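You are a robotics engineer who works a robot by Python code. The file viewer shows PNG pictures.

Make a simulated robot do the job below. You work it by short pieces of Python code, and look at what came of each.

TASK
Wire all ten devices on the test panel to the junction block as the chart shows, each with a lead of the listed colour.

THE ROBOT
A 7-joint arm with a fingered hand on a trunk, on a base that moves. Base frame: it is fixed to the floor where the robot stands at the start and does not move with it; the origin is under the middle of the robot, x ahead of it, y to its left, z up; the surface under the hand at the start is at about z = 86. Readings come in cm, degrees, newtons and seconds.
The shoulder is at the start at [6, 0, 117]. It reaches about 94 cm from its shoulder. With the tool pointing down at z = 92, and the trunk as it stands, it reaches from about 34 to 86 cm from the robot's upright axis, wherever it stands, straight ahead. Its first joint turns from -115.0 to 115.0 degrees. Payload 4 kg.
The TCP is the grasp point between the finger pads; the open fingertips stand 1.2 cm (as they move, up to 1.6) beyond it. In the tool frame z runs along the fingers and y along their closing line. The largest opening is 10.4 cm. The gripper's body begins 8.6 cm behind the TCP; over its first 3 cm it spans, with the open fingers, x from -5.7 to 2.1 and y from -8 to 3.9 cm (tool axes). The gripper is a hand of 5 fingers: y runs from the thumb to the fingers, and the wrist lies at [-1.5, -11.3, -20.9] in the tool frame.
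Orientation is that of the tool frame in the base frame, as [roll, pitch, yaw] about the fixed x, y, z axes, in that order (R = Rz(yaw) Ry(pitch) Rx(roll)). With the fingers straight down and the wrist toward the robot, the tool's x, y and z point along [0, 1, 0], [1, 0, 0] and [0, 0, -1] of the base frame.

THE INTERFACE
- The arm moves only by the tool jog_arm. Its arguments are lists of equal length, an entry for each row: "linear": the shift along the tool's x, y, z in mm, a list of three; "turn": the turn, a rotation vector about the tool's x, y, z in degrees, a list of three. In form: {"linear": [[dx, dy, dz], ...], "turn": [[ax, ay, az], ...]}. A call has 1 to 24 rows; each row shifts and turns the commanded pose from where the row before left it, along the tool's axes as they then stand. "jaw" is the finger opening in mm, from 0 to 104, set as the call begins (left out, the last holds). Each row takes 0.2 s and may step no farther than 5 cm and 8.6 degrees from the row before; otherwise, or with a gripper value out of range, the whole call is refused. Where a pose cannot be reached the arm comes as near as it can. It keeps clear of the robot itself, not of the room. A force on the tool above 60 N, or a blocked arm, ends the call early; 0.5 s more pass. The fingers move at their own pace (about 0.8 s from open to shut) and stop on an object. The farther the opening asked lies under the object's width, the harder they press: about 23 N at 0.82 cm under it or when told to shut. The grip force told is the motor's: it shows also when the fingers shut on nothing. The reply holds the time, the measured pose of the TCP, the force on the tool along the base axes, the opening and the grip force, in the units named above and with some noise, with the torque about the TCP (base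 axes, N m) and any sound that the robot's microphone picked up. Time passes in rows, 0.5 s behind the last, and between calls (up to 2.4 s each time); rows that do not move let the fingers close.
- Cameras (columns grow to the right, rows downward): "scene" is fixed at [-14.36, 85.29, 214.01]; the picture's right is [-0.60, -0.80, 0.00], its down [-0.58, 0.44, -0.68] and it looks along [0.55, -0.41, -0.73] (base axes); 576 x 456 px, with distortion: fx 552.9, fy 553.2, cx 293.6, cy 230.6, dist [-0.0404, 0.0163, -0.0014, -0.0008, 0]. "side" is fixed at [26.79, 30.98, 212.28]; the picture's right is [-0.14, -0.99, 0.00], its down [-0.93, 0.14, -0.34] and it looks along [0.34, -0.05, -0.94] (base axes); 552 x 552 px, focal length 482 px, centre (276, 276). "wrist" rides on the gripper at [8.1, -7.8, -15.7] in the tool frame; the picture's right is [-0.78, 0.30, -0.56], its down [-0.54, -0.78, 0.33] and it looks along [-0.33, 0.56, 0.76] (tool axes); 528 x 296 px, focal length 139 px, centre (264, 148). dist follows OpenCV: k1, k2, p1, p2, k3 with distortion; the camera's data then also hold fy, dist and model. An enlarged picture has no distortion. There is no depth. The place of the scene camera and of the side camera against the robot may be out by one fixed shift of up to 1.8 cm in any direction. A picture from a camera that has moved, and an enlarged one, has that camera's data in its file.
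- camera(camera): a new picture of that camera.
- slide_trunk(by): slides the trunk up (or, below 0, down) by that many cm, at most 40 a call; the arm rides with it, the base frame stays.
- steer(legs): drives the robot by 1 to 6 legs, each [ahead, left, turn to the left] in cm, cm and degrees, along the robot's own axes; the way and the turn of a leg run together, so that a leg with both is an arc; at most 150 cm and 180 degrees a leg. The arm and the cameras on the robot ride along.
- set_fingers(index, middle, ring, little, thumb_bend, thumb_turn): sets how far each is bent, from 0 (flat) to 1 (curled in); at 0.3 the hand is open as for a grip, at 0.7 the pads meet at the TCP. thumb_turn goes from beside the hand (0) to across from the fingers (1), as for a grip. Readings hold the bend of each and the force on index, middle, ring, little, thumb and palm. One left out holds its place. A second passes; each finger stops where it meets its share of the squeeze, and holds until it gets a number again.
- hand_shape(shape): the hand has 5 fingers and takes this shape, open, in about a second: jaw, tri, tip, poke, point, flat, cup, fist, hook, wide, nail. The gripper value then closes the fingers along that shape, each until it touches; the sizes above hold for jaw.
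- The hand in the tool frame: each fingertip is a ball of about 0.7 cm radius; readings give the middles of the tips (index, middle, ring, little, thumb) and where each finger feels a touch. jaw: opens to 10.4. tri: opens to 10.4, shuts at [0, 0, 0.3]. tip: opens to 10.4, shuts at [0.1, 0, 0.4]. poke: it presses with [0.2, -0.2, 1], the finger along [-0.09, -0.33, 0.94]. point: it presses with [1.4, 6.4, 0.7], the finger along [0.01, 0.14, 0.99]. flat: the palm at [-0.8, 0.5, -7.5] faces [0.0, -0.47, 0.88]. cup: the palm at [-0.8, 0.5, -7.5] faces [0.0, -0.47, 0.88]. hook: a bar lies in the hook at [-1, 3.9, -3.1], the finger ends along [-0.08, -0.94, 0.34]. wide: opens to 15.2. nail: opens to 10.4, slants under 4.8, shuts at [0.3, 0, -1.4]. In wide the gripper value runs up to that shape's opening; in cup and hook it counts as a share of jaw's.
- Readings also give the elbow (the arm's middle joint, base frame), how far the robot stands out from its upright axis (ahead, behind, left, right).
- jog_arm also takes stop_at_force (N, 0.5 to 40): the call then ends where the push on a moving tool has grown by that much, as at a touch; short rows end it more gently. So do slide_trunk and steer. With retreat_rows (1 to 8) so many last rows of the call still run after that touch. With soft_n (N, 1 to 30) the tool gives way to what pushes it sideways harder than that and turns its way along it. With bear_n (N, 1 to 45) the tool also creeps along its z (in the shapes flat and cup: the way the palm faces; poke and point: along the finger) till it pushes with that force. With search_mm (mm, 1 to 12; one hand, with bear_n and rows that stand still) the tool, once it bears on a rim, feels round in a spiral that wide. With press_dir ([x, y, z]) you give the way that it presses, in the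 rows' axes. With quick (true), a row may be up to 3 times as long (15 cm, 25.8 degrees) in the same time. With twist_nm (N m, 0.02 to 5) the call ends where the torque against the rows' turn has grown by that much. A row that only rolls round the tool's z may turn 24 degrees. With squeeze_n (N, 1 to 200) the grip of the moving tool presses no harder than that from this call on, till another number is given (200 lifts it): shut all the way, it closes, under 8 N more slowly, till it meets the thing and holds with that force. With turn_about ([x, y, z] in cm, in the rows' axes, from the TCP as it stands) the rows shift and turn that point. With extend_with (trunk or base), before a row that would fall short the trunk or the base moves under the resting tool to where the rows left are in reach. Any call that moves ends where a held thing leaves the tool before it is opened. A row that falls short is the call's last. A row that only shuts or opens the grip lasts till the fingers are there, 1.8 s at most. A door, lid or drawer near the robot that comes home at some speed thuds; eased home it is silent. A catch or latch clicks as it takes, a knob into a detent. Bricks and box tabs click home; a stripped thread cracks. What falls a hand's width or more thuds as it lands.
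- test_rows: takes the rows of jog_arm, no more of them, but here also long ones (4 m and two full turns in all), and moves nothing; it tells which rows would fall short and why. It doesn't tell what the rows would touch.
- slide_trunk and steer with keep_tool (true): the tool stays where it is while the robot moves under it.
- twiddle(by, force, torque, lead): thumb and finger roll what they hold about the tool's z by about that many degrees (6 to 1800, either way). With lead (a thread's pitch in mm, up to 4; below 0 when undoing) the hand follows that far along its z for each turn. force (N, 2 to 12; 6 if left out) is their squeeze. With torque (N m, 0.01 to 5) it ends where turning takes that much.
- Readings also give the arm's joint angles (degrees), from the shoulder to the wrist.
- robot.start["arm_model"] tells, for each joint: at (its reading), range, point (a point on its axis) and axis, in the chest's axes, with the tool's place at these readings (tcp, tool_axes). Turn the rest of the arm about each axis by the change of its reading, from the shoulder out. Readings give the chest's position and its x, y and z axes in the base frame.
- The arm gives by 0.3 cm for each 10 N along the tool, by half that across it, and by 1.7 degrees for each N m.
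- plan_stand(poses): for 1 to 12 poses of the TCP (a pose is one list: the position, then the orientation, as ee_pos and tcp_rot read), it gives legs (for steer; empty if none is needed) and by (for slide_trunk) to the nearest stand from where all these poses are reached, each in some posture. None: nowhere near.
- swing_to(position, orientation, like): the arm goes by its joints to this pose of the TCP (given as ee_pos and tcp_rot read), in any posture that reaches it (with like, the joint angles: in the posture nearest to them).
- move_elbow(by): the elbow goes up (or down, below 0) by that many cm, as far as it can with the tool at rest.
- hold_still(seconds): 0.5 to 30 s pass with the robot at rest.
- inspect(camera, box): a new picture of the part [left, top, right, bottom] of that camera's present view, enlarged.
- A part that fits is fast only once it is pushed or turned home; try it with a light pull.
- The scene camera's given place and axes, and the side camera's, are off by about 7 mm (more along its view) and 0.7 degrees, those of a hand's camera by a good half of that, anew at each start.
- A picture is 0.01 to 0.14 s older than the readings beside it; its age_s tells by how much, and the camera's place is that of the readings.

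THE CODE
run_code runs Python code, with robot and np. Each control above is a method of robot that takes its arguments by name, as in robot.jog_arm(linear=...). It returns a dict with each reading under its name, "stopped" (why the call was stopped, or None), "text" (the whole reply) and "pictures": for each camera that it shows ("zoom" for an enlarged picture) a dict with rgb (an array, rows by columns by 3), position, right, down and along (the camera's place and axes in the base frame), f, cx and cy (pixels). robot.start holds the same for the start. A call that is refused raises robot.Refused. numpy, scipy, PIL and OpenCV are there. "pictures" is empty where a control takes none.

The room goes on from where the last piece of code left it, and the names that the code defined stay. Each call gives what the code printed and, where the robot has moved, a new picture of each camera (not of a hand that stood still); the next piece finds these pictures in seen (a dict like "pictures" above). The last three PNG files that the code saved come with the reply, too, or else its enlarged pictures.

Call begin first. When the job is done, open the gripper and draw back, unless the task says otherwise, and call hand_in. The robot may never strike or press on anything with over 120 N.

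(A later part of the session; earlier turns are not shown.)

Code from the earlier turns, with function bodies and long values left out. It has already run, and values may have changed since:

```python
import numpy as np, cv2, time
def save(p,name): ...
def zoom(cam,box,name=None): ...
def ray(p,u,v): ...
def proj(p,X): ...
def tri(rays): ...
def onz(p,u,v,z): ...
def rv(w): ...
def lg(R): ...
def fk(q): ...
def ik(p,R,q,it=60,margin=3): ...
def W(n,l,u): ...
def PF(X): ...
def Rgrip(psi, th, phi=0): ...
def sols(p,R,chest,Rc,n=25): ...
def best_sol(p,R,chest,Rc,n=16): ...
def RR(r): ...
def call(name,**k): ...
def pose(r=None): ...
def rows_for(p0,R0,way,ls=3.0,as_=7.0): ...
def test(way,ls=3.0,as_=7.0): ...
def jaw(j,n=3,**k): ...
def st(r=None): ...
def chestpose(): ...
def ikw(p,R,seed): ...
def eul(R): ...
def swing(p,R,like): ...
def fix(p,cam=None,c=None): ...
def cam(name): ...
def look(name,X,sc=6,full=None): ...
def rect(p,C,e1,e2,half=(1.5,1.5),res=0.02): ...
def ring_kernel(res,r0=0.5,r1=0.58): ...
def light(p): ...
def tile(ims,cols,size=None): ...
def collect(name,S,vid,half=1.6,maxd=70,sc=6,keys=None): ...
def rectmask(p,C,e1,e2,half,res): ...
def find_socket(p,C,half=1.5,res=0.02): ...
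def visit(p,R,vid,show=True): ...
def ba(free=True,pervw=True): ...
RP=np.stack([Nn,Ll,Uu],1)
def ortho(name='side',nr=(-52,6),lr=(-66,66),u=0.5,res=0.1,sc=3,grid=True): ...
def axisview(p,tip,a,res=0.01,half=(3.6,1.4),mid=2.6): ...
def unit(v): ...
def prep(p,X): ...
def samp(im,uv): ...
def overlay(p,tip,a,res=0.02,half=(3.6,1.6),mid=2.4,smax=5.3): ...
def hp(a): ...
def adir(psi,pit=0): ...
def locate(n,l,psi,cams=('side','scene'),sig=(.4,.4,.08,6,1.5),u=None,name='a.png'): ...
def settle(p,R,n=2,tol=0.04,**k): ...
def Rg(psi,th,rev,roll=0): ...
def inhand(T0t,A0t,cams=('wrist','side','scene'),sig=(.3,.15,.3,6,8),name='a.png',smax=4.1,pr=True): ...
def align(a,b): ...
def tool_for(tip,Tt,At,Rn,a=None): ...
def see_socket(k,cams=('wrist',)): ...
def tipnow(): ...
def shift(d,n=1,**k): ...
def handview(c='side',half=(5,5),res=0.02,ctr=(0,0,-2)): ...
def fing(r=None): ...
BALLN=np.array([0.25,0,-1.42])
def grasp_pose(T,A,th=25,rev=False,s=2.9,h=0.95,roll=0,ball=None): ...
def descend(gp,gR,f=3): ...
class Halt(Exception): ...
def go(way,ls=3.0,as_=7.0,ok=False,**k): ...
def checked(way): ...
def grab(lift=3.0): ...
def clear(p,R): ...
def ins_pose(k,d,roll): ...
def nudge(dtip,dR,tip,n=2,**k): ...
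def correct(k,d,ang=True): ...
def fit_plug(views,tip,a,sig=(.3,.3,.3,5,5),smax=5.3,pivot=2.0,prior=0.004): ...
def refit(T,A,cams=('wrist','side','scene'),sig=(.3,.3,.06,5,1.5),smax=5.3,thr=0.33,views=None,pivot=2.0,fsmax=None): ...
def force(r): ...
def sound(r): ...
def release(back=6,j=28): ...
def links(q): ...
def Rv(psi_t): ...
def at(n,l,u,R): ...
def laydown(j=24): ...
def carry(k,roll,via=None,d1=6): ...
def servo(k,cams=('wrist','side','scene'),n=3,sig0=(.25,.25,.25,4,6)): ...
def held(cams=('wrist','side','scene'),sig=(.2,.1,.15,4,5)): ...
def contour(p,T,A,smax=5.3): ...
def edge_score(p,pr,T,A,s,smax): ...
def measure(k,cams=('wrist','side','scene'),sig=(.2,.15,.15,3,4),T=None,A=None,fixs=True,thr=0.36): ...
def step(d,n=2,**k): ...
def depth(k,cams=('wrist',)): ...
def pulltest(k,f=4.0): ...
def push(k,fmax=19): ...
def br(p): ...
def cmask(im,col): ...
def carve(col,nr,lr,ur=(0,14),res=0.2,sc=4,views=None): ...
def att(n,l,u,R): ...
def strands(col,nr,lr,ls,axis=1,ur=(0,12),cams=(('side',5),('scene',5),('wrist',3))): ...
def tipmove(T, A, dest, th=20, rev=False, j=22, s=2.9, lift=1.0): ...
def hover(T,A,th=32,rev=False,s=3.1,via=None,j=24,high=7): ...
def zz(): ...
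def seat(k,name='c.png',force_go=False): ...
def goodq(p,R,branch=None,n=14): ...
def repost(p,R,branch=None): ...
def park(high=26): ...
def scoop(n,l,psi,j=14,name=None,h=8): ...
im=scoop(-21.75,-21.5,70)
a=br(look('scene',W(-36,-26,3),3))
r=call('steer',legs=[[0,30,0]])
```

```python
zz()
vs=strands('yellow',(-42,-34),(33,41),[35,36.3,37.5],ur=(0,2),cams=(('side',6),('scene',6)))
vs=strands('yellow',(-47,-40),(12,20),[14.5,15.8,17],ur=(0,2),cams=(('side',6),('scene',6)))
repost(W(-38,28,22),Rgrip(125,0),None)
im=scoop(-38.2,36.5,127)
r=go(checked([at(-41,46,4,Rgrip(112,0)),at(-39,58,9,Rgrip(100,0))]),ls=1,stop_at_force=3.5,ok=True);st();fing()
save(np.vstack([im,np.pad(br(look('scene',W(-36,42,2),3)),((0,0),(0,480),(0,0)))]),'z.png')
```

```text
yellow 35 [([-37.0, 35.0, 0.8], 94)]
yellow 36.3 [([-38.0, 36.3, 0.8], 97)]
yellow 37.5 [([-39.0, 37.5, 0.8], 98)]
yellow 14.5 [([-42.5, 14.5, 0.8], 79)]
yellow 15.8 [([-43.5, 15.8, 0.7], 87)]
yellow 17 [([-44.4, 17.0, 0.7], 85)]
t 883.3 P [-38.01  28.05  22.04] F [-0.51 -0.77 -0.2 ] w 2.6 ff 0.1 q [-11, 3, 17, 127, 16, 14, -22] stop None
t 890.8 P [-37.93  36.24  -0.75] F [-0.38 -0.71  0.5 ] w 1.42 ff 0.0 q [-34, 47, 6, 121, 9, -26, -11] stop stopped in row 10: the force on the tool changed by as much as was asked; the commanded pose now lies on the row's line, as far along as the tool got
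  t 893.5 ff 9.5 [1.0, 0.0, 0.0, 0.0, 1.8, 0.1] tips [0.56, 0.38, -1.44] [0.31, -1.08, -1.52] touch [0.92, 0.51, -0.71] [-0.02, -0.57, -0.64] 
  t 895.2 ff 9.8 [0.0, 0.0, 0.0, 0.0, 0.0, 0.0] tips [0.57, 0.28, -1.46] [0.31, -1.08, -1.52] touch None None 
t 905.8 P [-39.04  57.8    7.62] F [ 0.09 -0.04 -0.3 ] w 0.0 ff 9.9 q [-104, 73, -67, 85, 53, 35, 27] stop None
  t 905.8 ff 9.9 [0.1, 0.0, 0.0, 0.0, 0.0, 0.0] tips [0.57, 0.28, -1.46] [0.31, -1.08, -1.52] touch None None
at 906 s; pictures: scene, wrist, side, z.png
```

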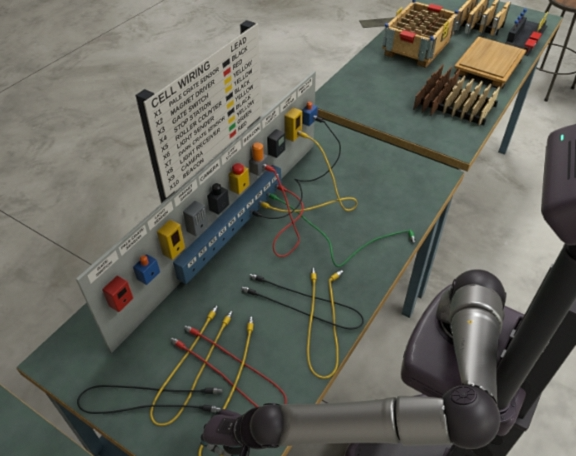

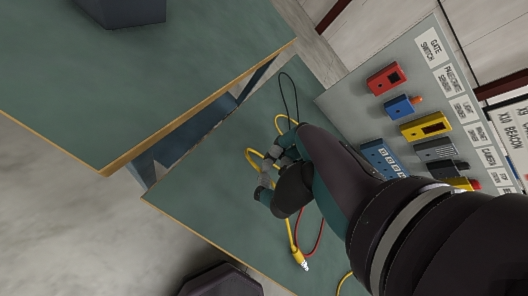

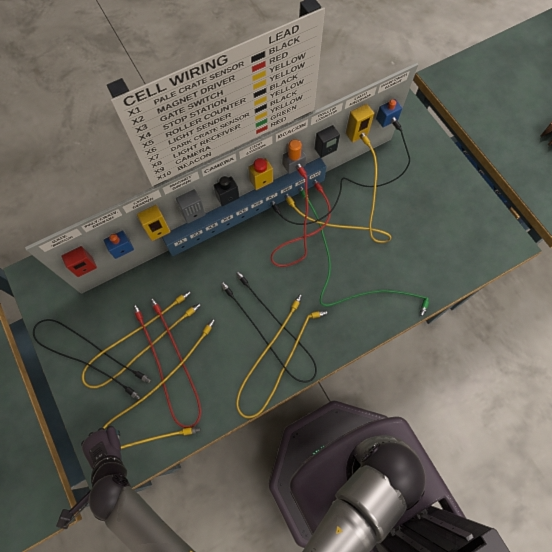

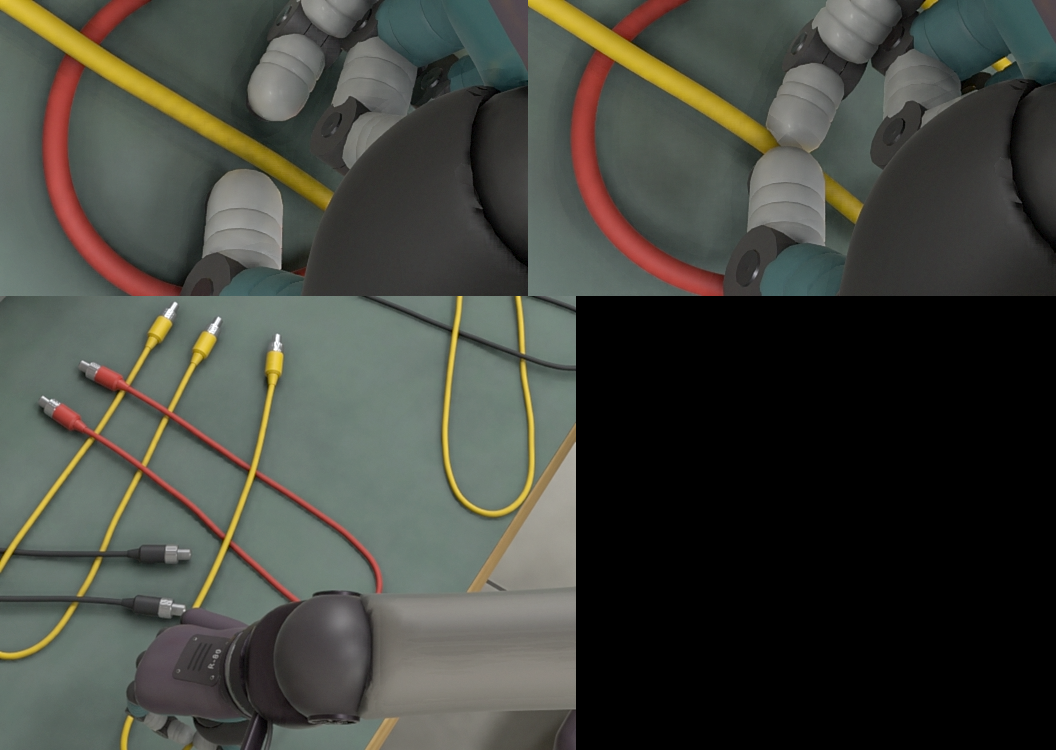

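```python
zz()
r=go([at(-39,60,1.3,Rgrip(100,0))],ls=1,stop_at_force=3.5,ok=True);st()
shift([0,0,-0.3]);jaw(26,4,squeeze_n=200);shift([0,0,14],7,stop_at_force=4);st()
repost(W(-40,14,22),Rgrip(125,0),None)
im=scoop(-43.5,15.8,127)
r=go(checked([at(-41,24,4,Rgrip(120,0)),at(-37,35,11,Rgrip(112,0))]),ls=1,stop_at_force=3.5,ok=True);st();fing()
save(tile([br(look(c,W(-36,22,2),3)) for c in('scene','side')],2),'z.png')
```

```text
t 909.6 P [-38.84  59.75  -0.16] F [ 0.06 -0.13  0.5 ] w 0.0 ff 10.2 q [-101, 81, -62, 78, 55, 30, 32] stop None
t 917.9 P [-38.89  59.85  13.63] F [-0.21  0.29  0.3 ] w 2.61 ff 0.0 q [-104, 69, -71, 80, 48, 42, 29] stop None
t 922.5 P [-40.03  13.98  22.11] F [0.67 0.07 0.4 ] w 2.61 ff 0.1 q [4, -5, 2, 136, 51, 29, -79] stop None
t 929.8 P [-43.23  15.65  -0.65] F [-0.93  0.36  0.7 ] w 1.42 ff 0.1 q [-31, 52, -27, 142, 141, 57, -163] stop stopped in row 9: the force on the tool changed by as much as was asked; the commanded pose now lies on the row's line, as far along as the tool got
  t 932.0 ff 10.4 [2.0, 0.0, 0.0, 0.0, 1.8, 0.0] tips [0.49, 0.27, -1.38] [0.24, -1.25, -1.45] touch [0.74, 0.49, -0.71] [-0.08, -0.72, -0.69] 
  t 933.1 ff 9.8 [0.0, 0.0, 0.0, 0.1, 0.0, 0.0] tips [0.35, 0.2, -1.44] [0.22, -1.16, -1.48] touch None None 
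t 942.5 P [-36.94  34.63   9.56] F [ 0.54  0.01 -0.1 ] w 0.0 ff 9.8 q [-75, 34, -38, 124, 142, 9, -115] stop None
  t 942.5 ff 9.8 [0.0, 0.0, 0.0, 0.0, 0.0, 0.0] tips [0.35, 0.2, -1.44] [0.22, -1.16, -1.48] touch None None
at 943 s; pictures: scene, wrist, side, z.png
```

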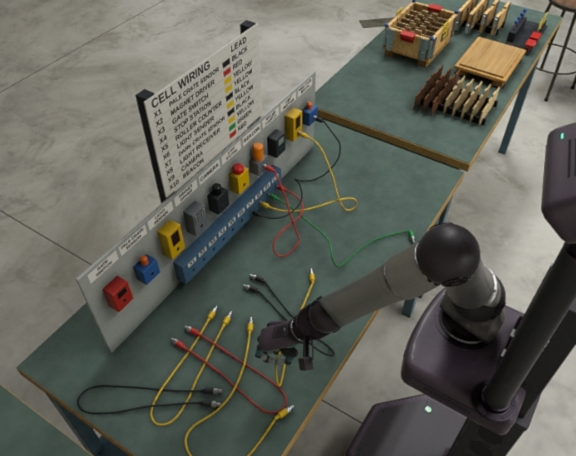

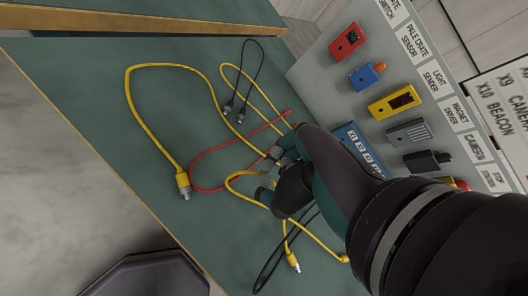

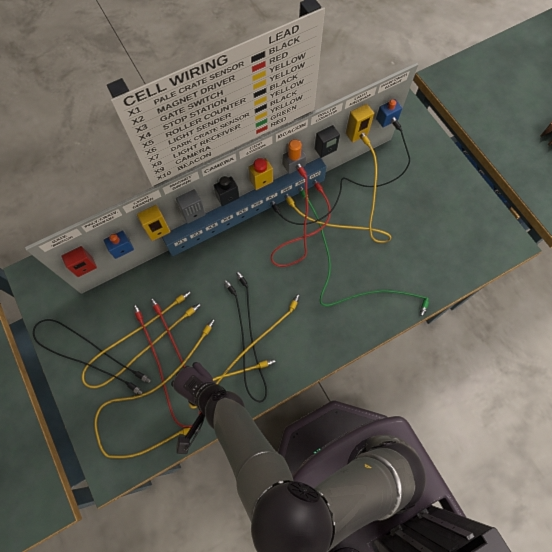

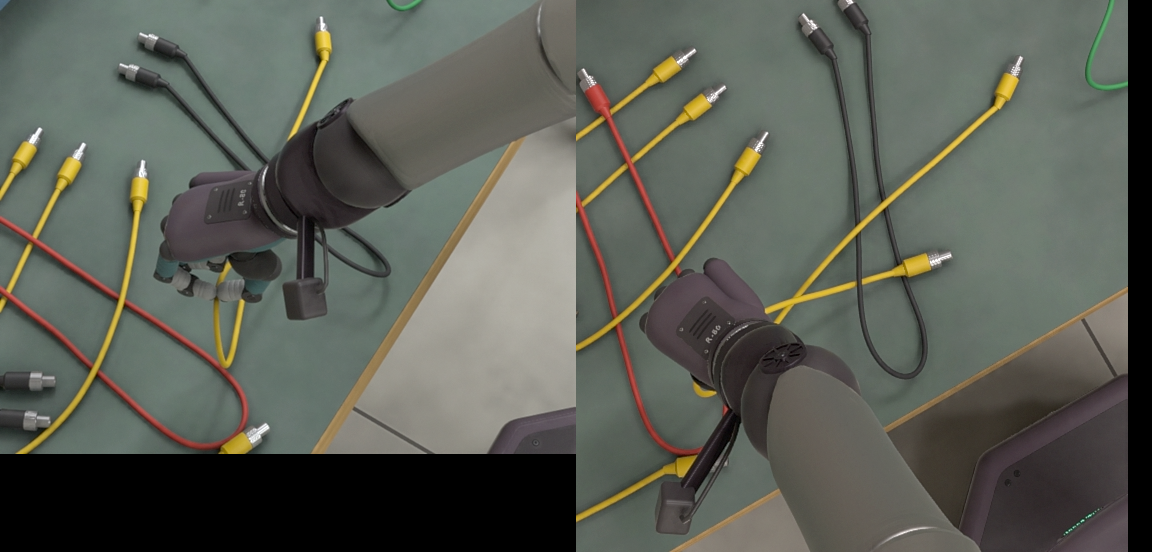

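```python
zz()
r=go(checked([at(-37,35,20,Rgrip(112,0)),at(-37,34,28,Rgrip(112,0))]),ls=1,stop_at_force=3.5,ok=True);st();fing()
save(tile([br(look(c,W(-36,20,5),3)) for c in('scene','side')],2),'z.png')
```

```text
t 950.0 P [-36.76  33.87  26.66] F [-0.72 -0.47  0.2 ] w 0.0 ff 9.9 q [-46, 4, -5, 117, 155, -26, -142] stop None
  t 950.0 ff 9.9 [0.1, 0.0, 0.0, 0.0, 0.0, 0.0] tips [0.35, 0.2, -1.44] [0.22, -1.16, -1.48] touch None None
at 950 s; pictures: scene, wrist, side, z.png
```

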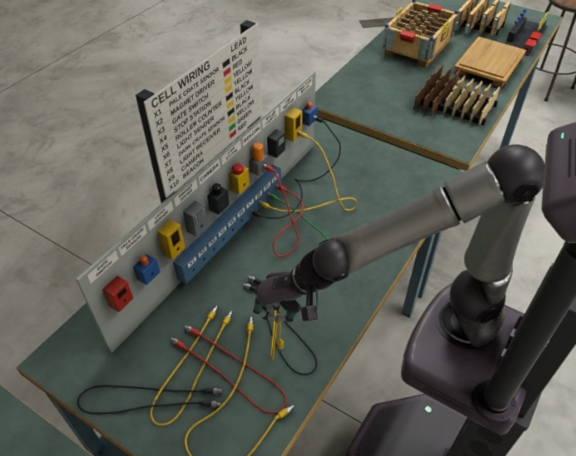

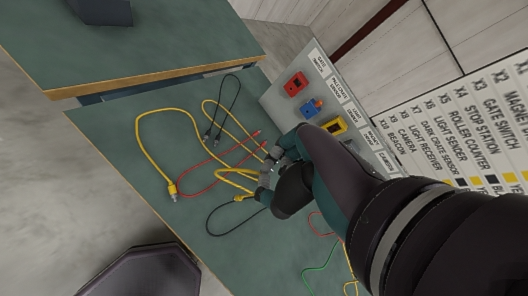

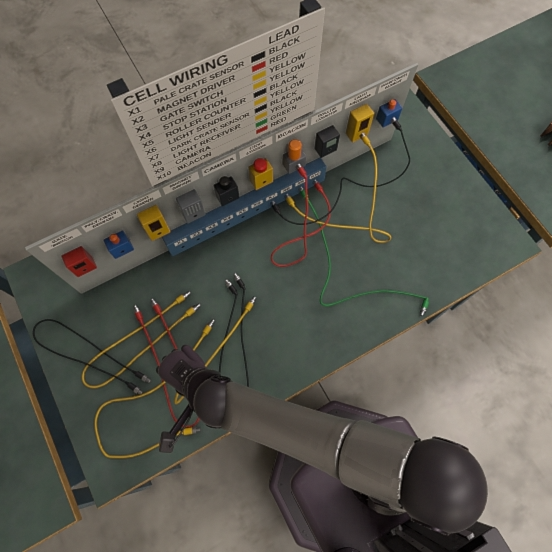

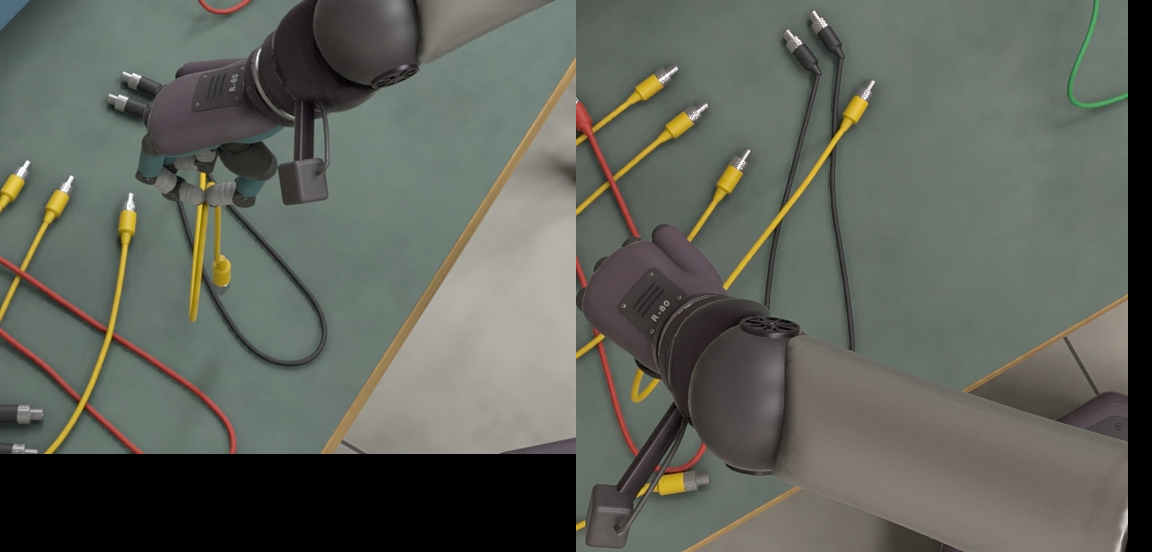

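```python
zz()
r=go(checked([at(-39,20,26,Rgrip(92,0)),at(-40,19,1.3,Rgrip(92,0))]),ls=1.2,stop_at_force=3.5,ok=True);st()
shift([0,0,-0.3]);jaw(26,4,squeeze_n=200);shift([0,0,14],7,stop_at_force=4);st()
park();save(ortho(nr=(-50,4),lr=(-36,66),res=0.09),'z.png')
```

```text
t 969.2 P [-40.12  18.91  -0.23] F [1.07 0.55 1.  ] w 0.0 ff 9.9 q [-18, 45, 8, 139, 24, -42, -5] stop None
t 978.3 P [-40.08  18.73  13.53] F [-0.86 -0.85 -0.1 ] w 2.64 ff 0.1 q [-34, 10, -10, 142, 62, -13, -43] stop None
t 985.1 P [-51.91 -38.53  25.99] F [0.2  0.24 0.5 ] w 2.64 ff 0.0 q [76, 15, 2, 107, 37, 25, -30] stop None
at 985 s; pictures: scene, wrist, side, z.png
```

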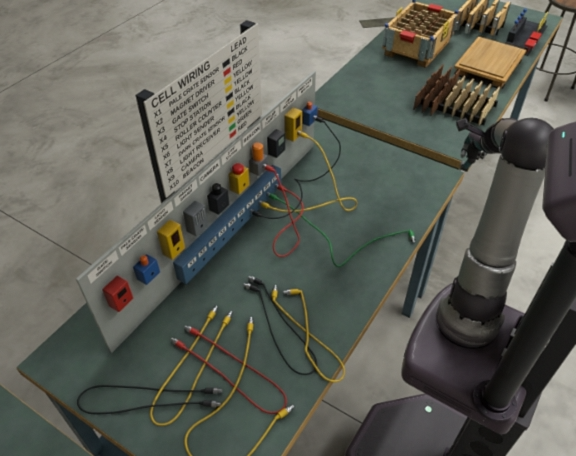

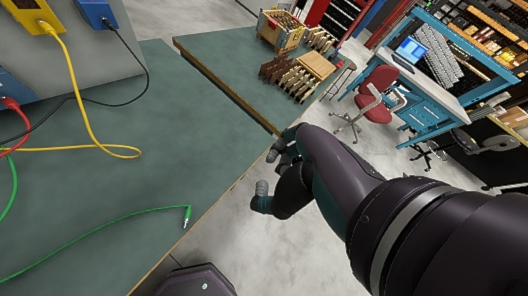

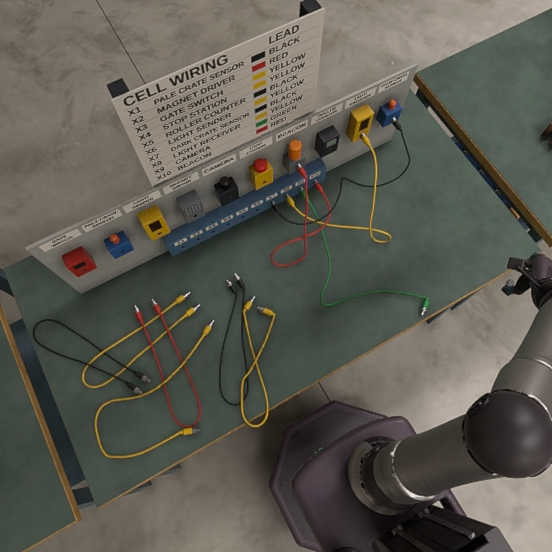

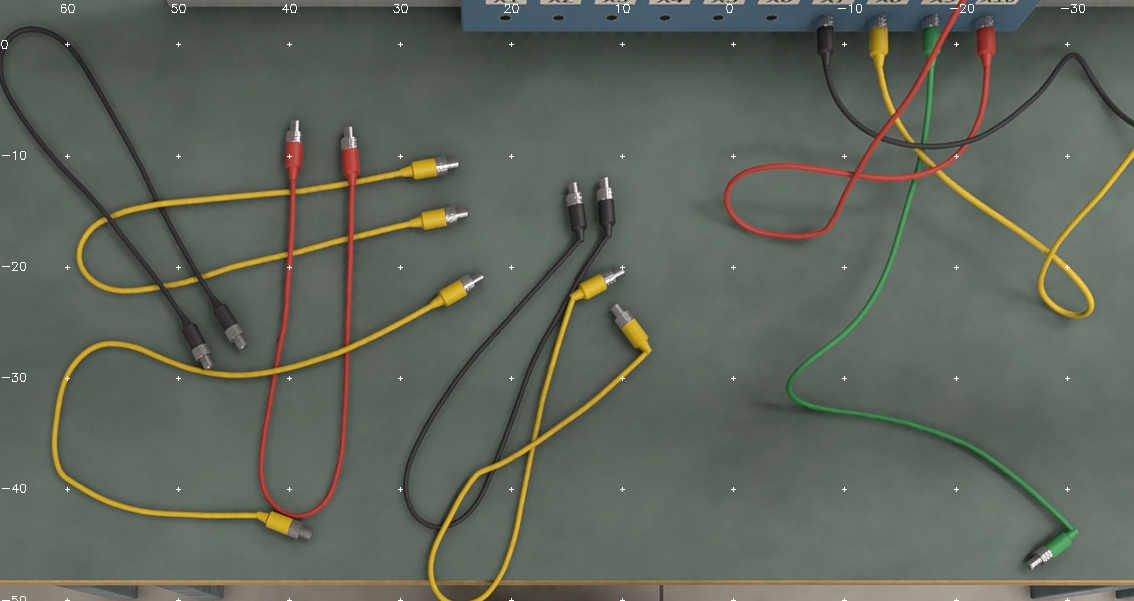

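```python
zz()
T,A,im0=locate(-23.4,10.8,37,name=None)
repost(W(-30,4,22),Rg(37,30,False),-1)
im1=hover(T,A)
im2=grab(lift=3);st()
k='X6'
carry(k,-40,via=[at(-20,6,10,Rg(20,32,False)),at(-11,3,9,Rg(5,32,False,-15))],d1=5)
save(np.vstack([im1,im2,servo(k,n=2,sig0=(.3,.25,.3,4,8))]),'z.png')
```

```text
plug [-23.59  10.76   0.68] (37.0, -0.3) [0.54, 0.58]
t 989.0 P [-29.88   4.09  22.05] F [0.33 0.3  0.5 ] w 2.64 ff 0.0 q [10, 4, 7, 134, 75, -13, -19] stop None
t 991.6 P [-25.61   9.3    1.69] F [ 0.1   0.25 -0.16] w 2.38 ff 0.1 q [5, 50, 13, 126, 31, -48, 31] stop None
plug [-23.56  10.77   0.67] (36.8, -0.1) {'wrist': 0.5, 'side': 0.48, 'scene': 0.5} moved [ 0.03  0.02 -0.01]
down -0.15 [1.9, 0.1, 0.1, 0.1, 0.9, 0.0] [[-0.33, 2.11, -0.79], None, None, None, [-0.22, -2.15, -0.78]]
  t 997.2 ff 10.4 [12.7, 0.0, 0.1, 0.0, 11.1, 0.0] tips [0.33, 1.13, -1.42] [0.27, -1.24, -1.52] touch [0.28, 0.7, -1.34] [0.33, -0.74, -1.52] 
  t 998.6 ff 10.0 [10.0, 0.0, 0.0, 0.0, 10.1, 0.0] tips [0.31, 1.11, -1.27] [0.22, -1.39, -1.54] touch [0.36, 0.61, -1.31] [0.2, -0.72, -1.51] 
held [-23.6   10.89   3.64] (37.6, 0.3) {'wrist': 0.4, 'side': 0.46, 'scene': 0.47} tool [ 2.75 -0.12  0.22] [ 0.85 -0.01  0.53] pinch [ 0.12 -0.07 -1.41]
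t 998.6 P [-25.49   9.32   2.36] F [ 0.41 -0.05 -0.3 ] w 0.85 ff 10.0 q [5, 49, 13, 126, 31, -47, 31] stop None
clear at seat (2.5, 0.8)
t 1003.5 P [-4.05 -3.34  4.53] F [0.36 0.04 0.04] w 0.87 ff 10.2 q [-12, 78, -4, 63, 86, -72, -14] stop None
  t 1003.5 ff 10.2 [10.4, 0.0, 0.0, 0.0, 10.6, 0.1] tips [0.33, 1.04, -1.32] [0.21, -1.33, -1.6] touch [0.31, 0.66, -1.4] [0.17, -0.76, -1.49] 
elbow [-38.51  13.97  37.33]
meas X6 [-1.39  0.25 -0.19] (4.7, -2.5) {'wrist': 0.51, 'side': 0.66, 'scene': 0.57} {'wrist': 0.13, 'side': 0.0, 'scene': 0.0} tool [ 3.04 -0.45  0.14] [ 0.86 -0.1   0.51]
meas X6 [-0.68  0.02 -0.03] (0.4, -0.5) {'wrist': 0.33, 'side': 0.6, 'scene': 0.47} {'side': 0.0, 'scene': 0.01} tool [ 2.9  -0.35  0.13] [ 0.85 -0.11  0.51]
at 1005 s; pictures: scene, wrist, side, z.png
```

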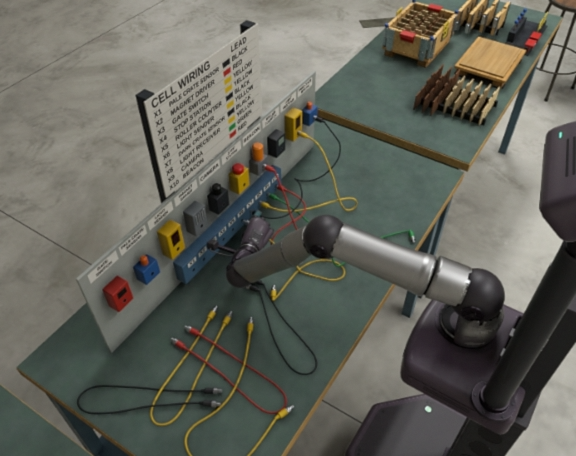

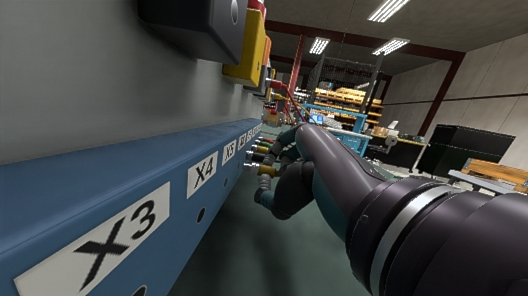

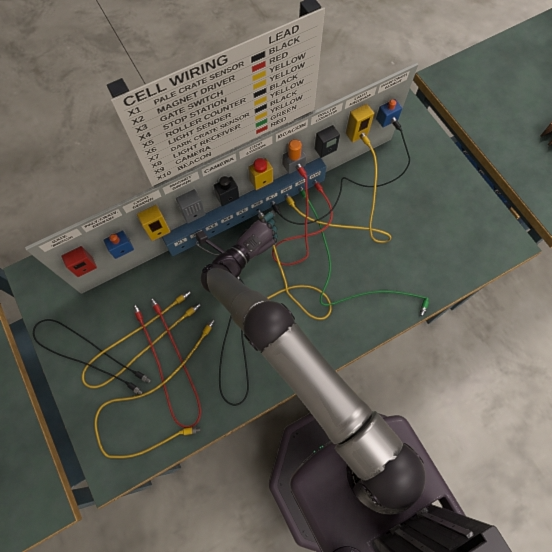

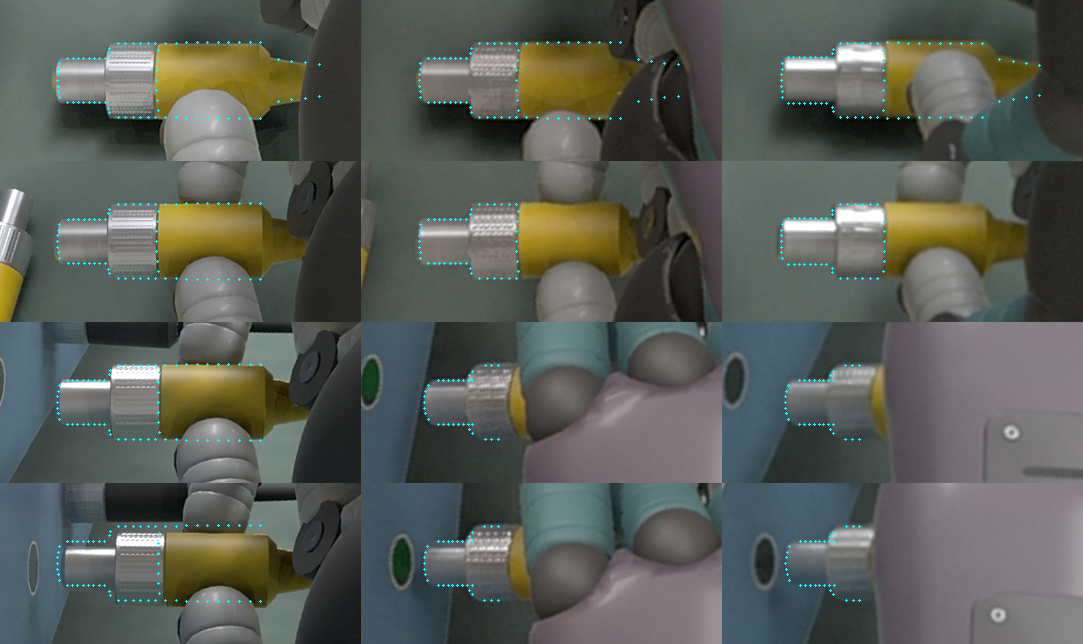

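```python
zz()
if seat(k):
    go(checked([(W(-16,2,20),Rg(0,32,False))]));st()
    park();save(ortho(nr=(-50,4),lr=(-36,66),res=0.09),'z.png')
```

```text
clear (2.4, 0.6) cam [-1.37 15.32 13.28]
push -0.15:0.1 0.10:0.2 0.35:2.1 0.60:3.8 0.85:5.1 1.10:8.5 1.35:11.3 1.53:11.2 1.71:10.6 1.89:14.5 2.07:17.5 2.25:19.6 lat [0.07 0.16]
  t 1014.7 ff 22.6 [24.4, 0.1, 0.0, 0.0, 24.8, 0.0] tips [0.3, 1.02, -1.35] [-0.13, -1.17, -1.59] touch [0.26, 0.7, -1.43] [-0.04, -0.84, -1.5] 
pull -0.50:-12.6 -0.50:-1.6 -0.28:5.3
t 1024.5 P [-7.69 -0.86  9.62] F [ 0.06 -0.13  0.5 ] w 2.85 ff 0.1 q [-15, 70, -2, 71, 90, -79, -12] stop None
SEATED X6
t 1026.6 P [-16.07   2.17  19.91] F [ 0.07  0.19 -1.2 ] w 2.85 ff 0.0 q [1, 31, 13, 102, 107, -50, -19] stop None
t 1032.3 P [-51.65 -38.69  25.94] F [-1.06 -0.24 -0.2 ] w 2.85 ff 0.0 q [76, 15, 2, 107, 37, 25, -29] stop None
at 1032 s; pictures: scene, wrist, side, c.png, z.png
```

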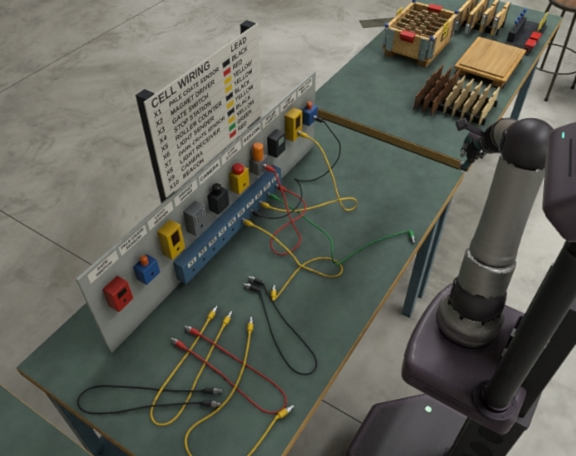

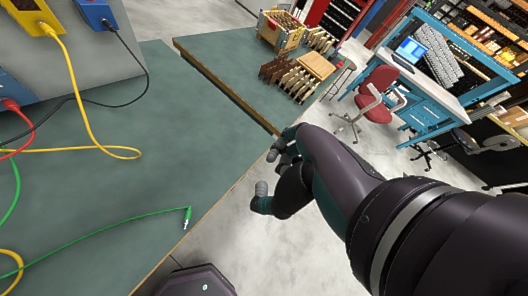

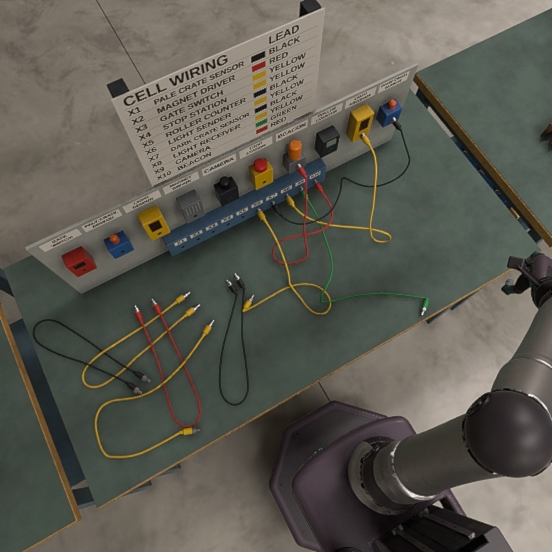

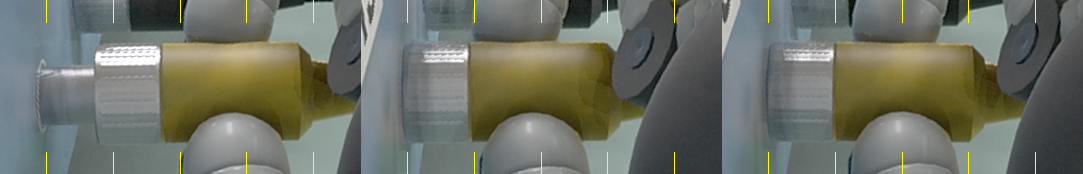

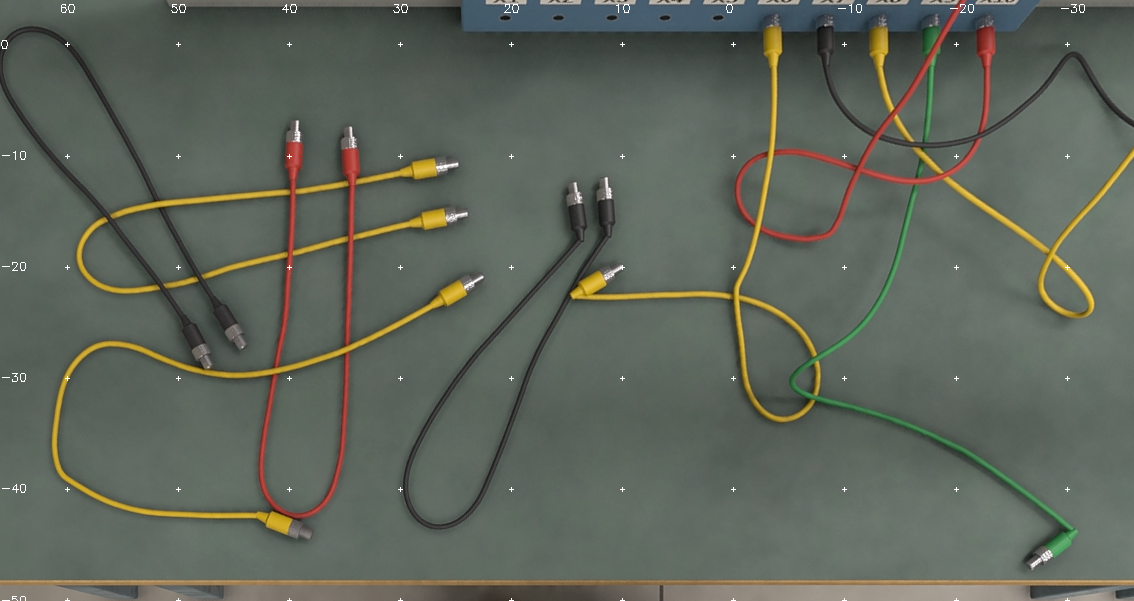

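```python
zz()
def drop(j=26,up=12):
    p,R=pose();h=PF(p+R@BALLN)[2]
    shift([0,0,-(h-1.0)],max(1,int(np.ceil(h-1))),stop_at_force=4);jaw(j,4,squeeze_n=200);shift([0,0,up],int(up/1.5),stop_at_force=5)
repost(W(-28,2,20),Rgrip(90,0),None)
im=scoop(-22.55,6.0,90)
r=go(checked([at(-28,0,2.2,Rgrip(85,0)),at(-40,2,2.2,Rgrip(80,0))]),ls=1,stop_at_force=3.5,ok=True);st()
drop()
go(checked([at(-24,14,10,Rgrip(60,0))]))
im2=scoop(-22.3,14.3,-30+0) if False else None
save(ortho(nr=(-50,-4),lr=(-16,34),res=0.07),'z.png')
```

```text
t 1035.1 P [-28.02   2.    20.02] F [ 0.09 -0.89  0.3 ] w 2.85 ff 0.1 q [38, 14, 29, 120, 2, 11, -13] stop None
t 1042.4 P [-22.37   5.83  -0.67] F [0.93 1.03 0.8 ] w 1.46 ff 0.0 q [8, 50, 5, 111, -1, -18, -5] stop stopped in row 10: the force on the tool changed by as much as was asked; the commanded pose now lies on the row's line, as far along as the tool got
  t 1045.6 ff 10.0 [2.7, 0.0, 0.0, 0.0, 0.1, 0.1] tips [0.38, 0.46, -1.33] [0.25, -0.93, -1.39] touch [0.69, 0.91, -0.59] None 
  t 1046.7 ff 10.2 [0.0, 0.0, 0.1, 0.1, 0.0, 0.0] tips [0.38, 0.46, -1.33] [0.25, -0.93, -1.39] touch None None 
t 1055.7 P [-40.21   1.7    0.8 ] F [-0.6  -0.73 -0.9 ] w 0.0 ff 9.7 q [18, 42, 3, 142, -3, -41, -4] stop None
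at 1066 s; pictures: scene, wrist, side, z.png
```

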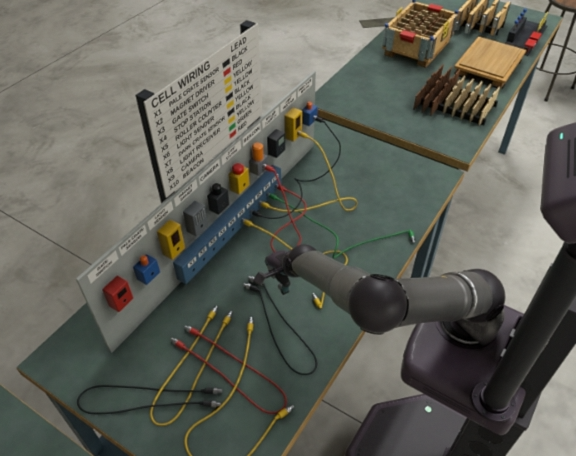

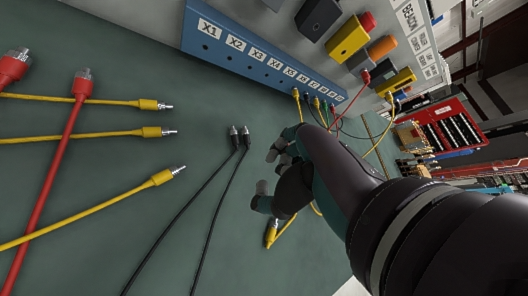

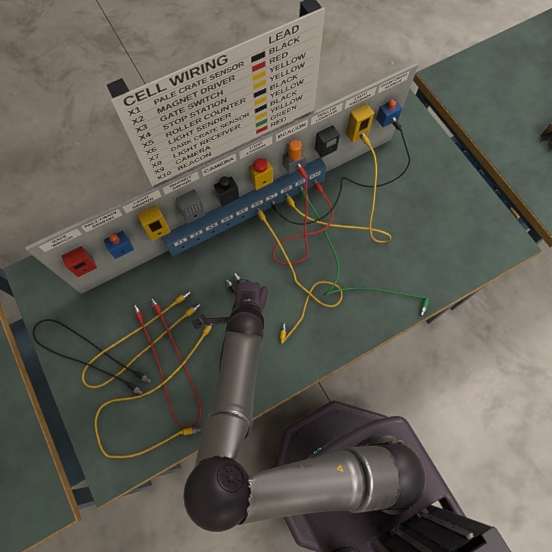

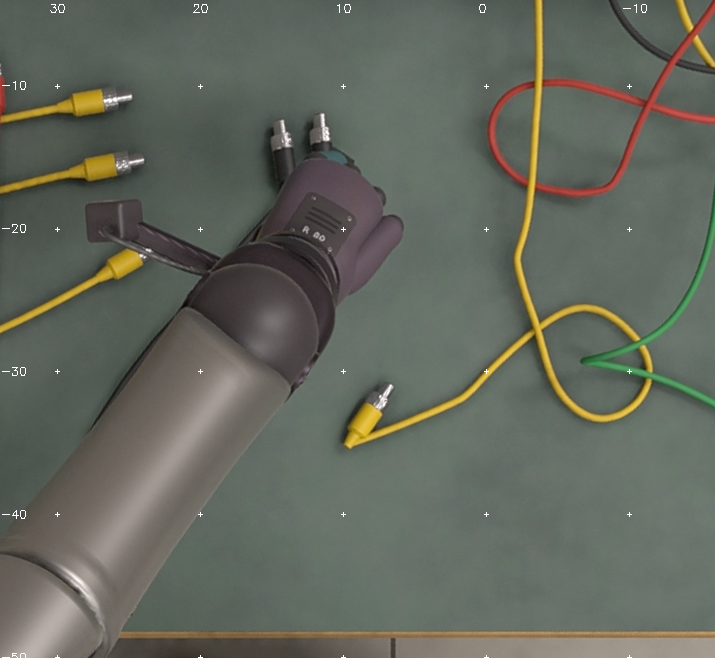

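```python
zz()
repost(W(-28,14,18),Rgrip(148,0),1)
im=scoop(-23.6,15.15,148)
r=go(checked([at(-27,8.5,2.0,Rgrip(150,0))]),ls=1,stop_at_force=3.5,ok=True);st()
drop()
park();save(ortho(nr=(-50,-4),lr=(-16,34),res=0.07),'z.png')
```

```text
t 1069.0 P [-27.98  13.99  18.01] F [ 0.22 -0.83  0.5 ] w 2.62 ff 0.0 q [12, 23, 9, 110, 49, 40, -100] stop None
t 1075.9 P [-23.36  14.94  -0.49] F [-0.52  0.31  0.8 ] w 1.44 ff 0.1 q [18, 55, 19, 100, 60, 21, -124] stop stopped in row 9: the force on the tool changed by as much as was asked; the commanded pose now lies on the row's line, as far along as the tool got
  t 1079.5 ff 10.1 [0.0, 0.0, 0.0, 0.0, 0.1, 0.0] tips [0.26, 1.14, -1.4] [0.31, -0.12, -1.55] touch None None 
  t 1080.6 ff 10.2 [0.0, 0.1, 0.1, 0.1, 0.0, 0.0] tips [0.34, 1.21, -1.29] [0.31, -0.12, -1.55] touch None None 
t 1084.3 P [-26.86   8.43   0.52] F [0.98 0.05 0.3 ] w 0.02 ff 10.3 q [27, 52, 18, 105, 55, 27, -128] stop None
t 1097.0 P [-51.7  -38.72  25.95] F [ 0.32 -0.55  0.3 ] w 2.56 ff 0.1 q [76, 15, 2, 107, 37, 26, -29] stop None
at 1097 s; pictures: scene, wrist, side, z.png
```

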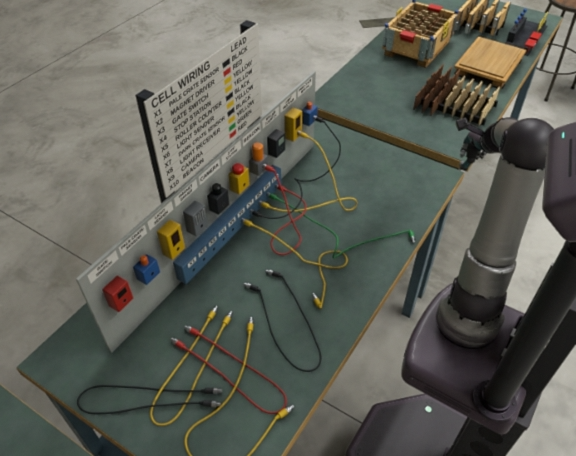

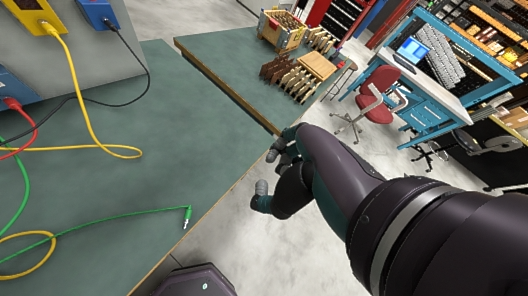

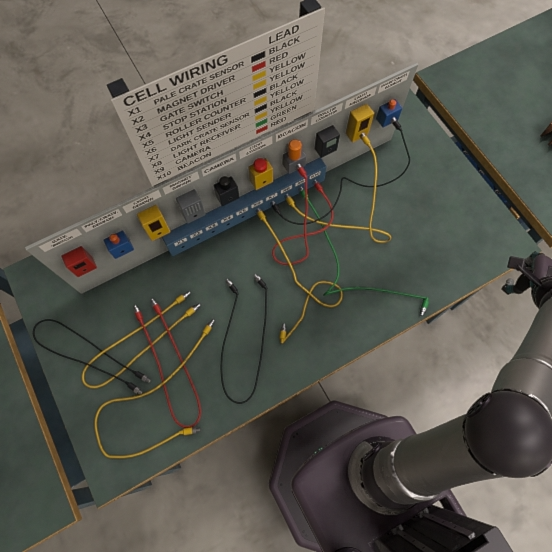

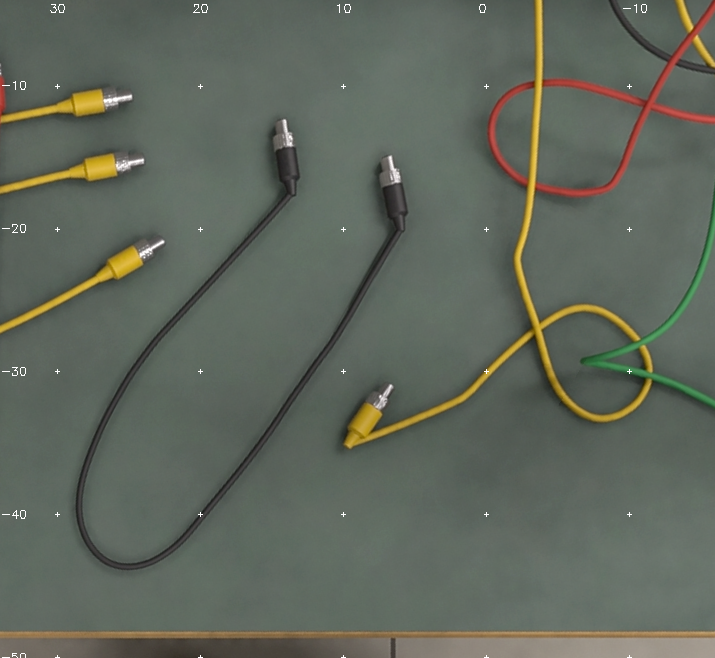

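```python
zz()
T,A,im0=locate(-14.9,6.9,11,name=None)
repost(W(-26,4,22),Rg(11,30,False),-1)
im1=hover(T,A)
im2=grab(lift=3);st()
k='roller'
carry(k,-20,via=[at(-22,4,16,Rg(10,32,False)),at(-22,-8,26,Rg(5,32,False)),at(-20,-24,24,Rg(0,32,False))])
save(np.vstack([im2,servo(k,n=2,sig0=(.3,.25,.4,4,9))]),'z.png')
```

```text
plug [-15.15   7.03   0.72] (11.9, -0.0) [0.45, 0.48]
t 1101.3 P [-25.97   3.96  21.99] F [-0.31 -0.52 -0.3 ] w 2.56 ff 0.1 q [-10, 14, 1, 122, 107, -39, -23] stop None
t 1104.1 P [-17.72   6.71   1.71] F [ 0.5   0.45 -0.04] w 2.45 ff 0.0 q [-15, 53, -4, 106, 76, -36, 20] stop None
plug [-15.09   6.99   0.63] (10.8, -0.0) {'wrist': 0.47, 'side': 0.39, 'scene': 0.32} moved [ 0.06 -0.03 -0.1 ]
down -0.12 [0.0, 0.1, 0.0, 0.1, 1.2, 0.0] [None, None, None, None, [-0.11, -2.14, -0.7]]
  t 1109.8 ff 10.5 [12.6, 0.0, 0.0, 0.1, 11.6, 0.0] tips [0.32, 1.01, -1.38] [0.31, -1.38, -1.48] touch [0.37, 0.66, -1.28] [0.25, -0.76, -1.54] 
  t 1111.2 ff 10.7 [11.4, 0.0, 0.1, 0.0, 11.4, 0.1] tips [0.32, 1.01, -1.38] [0.31, -1.38, -1.48] touch [0.34, 0.59, -1.47] [0.27, -0.82, -1.49] 
held [-15.26   7.26   3.59] (15.2, 0.1) {'wrist': 0.41, 'side': 0.45, 'scene': 0.48} tool [ 2.71 -0.35  0.27] [ 0.84 -0.07  0.53] pinch [ 0.09 -0.15 -1.38]
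t 1111.2 P [-17.57   6.43   2.37] F [-0.19  0.07 -0.2 ] w 0.8 ff 10.7 q [-15, 52, -4, 106, 76, -36, 19] stop None
clear at seat (16.2, 0.6)
t 1120.7 P [ -3.83 -25.08  17.4 ] F [-0.    0.19 -0.71] w 0.79 ff 10.5 q [4, 59, -19, 68, 105, -35, -31] stop None
  t 1120.7 ff 10.5 [10.4, 0.0, 0.0, 0.0, 10.5, 0.1] tips [0.38, 1.02, -1.22] [0.31, -1.38, -1.48] touch [0.45, 0.54, -1.4] [0.29, -0.85, -1.55] 
elbow [-42.12   4.98  48.21]
meas roller [-1.37  0.25  0.44] (-0.2, 1.2) {'wrist': 0.5, 'side': 0.68, 'scene': 0.7} {'wrist': 0.04, 'side': 0.0} tool [ 2.82 -0.54  0.09] [ 0.85 -0.06  0.52]
meas roller [-0.64 -0.08 -0.16] (-1.3, -0.2) {'wrist': 0.51, 'side': 0.63, 'scene': 0.57} {'side': 0.0} tool [ 2.82 -0.41  0.12] [ 0.85 -0.04  0.52]
meas roller [-0.71  0.02  0.03] (-0.2, -0.3) {'wrist': 0.52, 'side': 0.67, 'scene': 0.56} {'side': 0.0} tool [ 2.87 -0.28  0.1 ] [ 0.85 -0.06  0.52]
at 1124 s; pictures: scene, wrist, side, z.png
```

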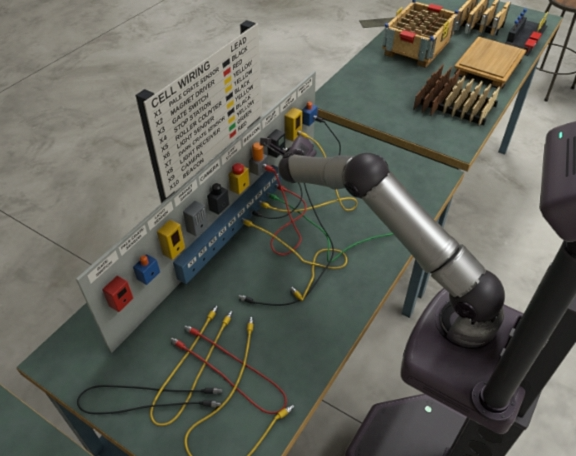

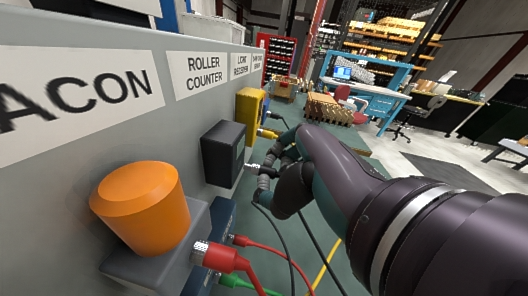

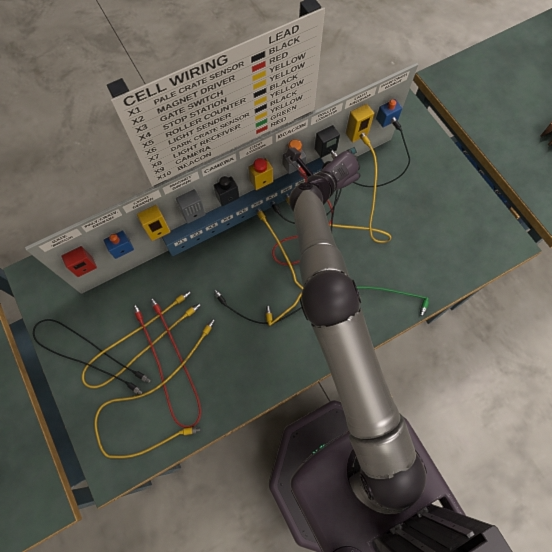

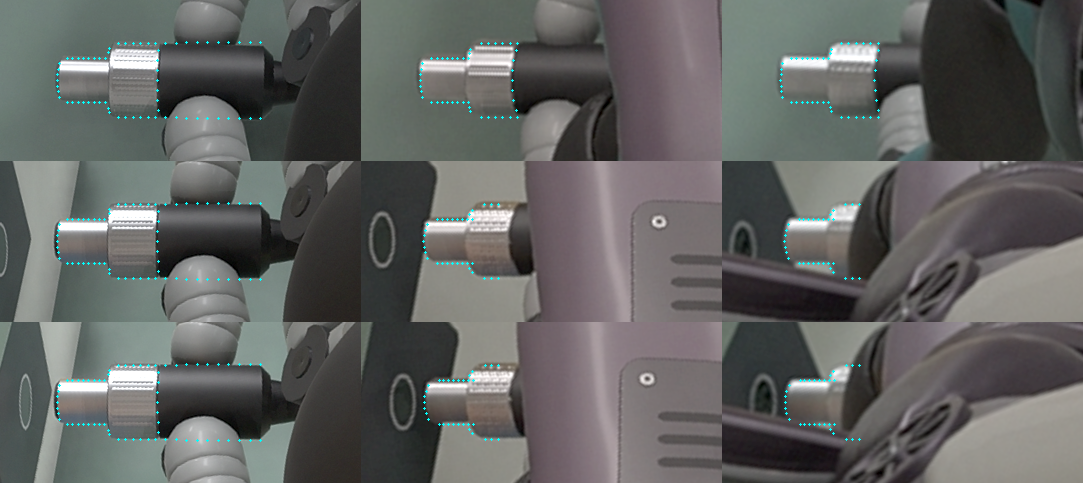

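```python
zz()
if seat(k):
    go(checked([(W(-24,-20,32),Rg(10,32,False))]));st()
    park();save(ortho(nr=(-50,4),lr=(-40,40),res=0.08),'z.png')
```

```text
clear (16.0, 0.7) cam [ -1.79 -10.62  31.45]
push -0.15:0.5 0.10:0.5 0.35:2.8 0.60:4.2 0.85:7.2 1.10:9.7 1.35:12.8 1.53:10.5 1.71:11.4 1.89:15.5 2.07:19.1 lat [ 2.73 -1.26]
  t 1132.3 ff 23.4 [22.9, 0.0, 0.0, 0.0, 25.7, 0.0] tips [0.29, 0.96, -1.45] [-0.03, -1.25, -1.53] touch [0.3, 0.57, -1.24] [0.18, -0.86, -1.5] 
pull -0.50:-9.1 -0.50:0.5 -0.19:4.7
t 1141.7 P [ -7.44 -23.73  22.59] F [-0.75 -0.57  0.1 ] w 2.81 ff 0.1 q [2, 49, -19, 77, 105, -36, -34] stop None
SEATED roller
t 1143.7 P [-24.03 -20.01  32.16] F [ 1.04 -0.08  0.3 ] w 2.81 ff 0.1 q [31, 11, 4, 105, 142, -21, -87] stop None
t 1147.5 P [-51.76 -38.63  26.02] F [0.01 0.85 0.2 ] w 2.81 ff 0.2 q [74, 15, 0, 107, 37, 26, -30] stop None
at 1148 s; pictures: scene, wrist, side, c.png, z.png
```

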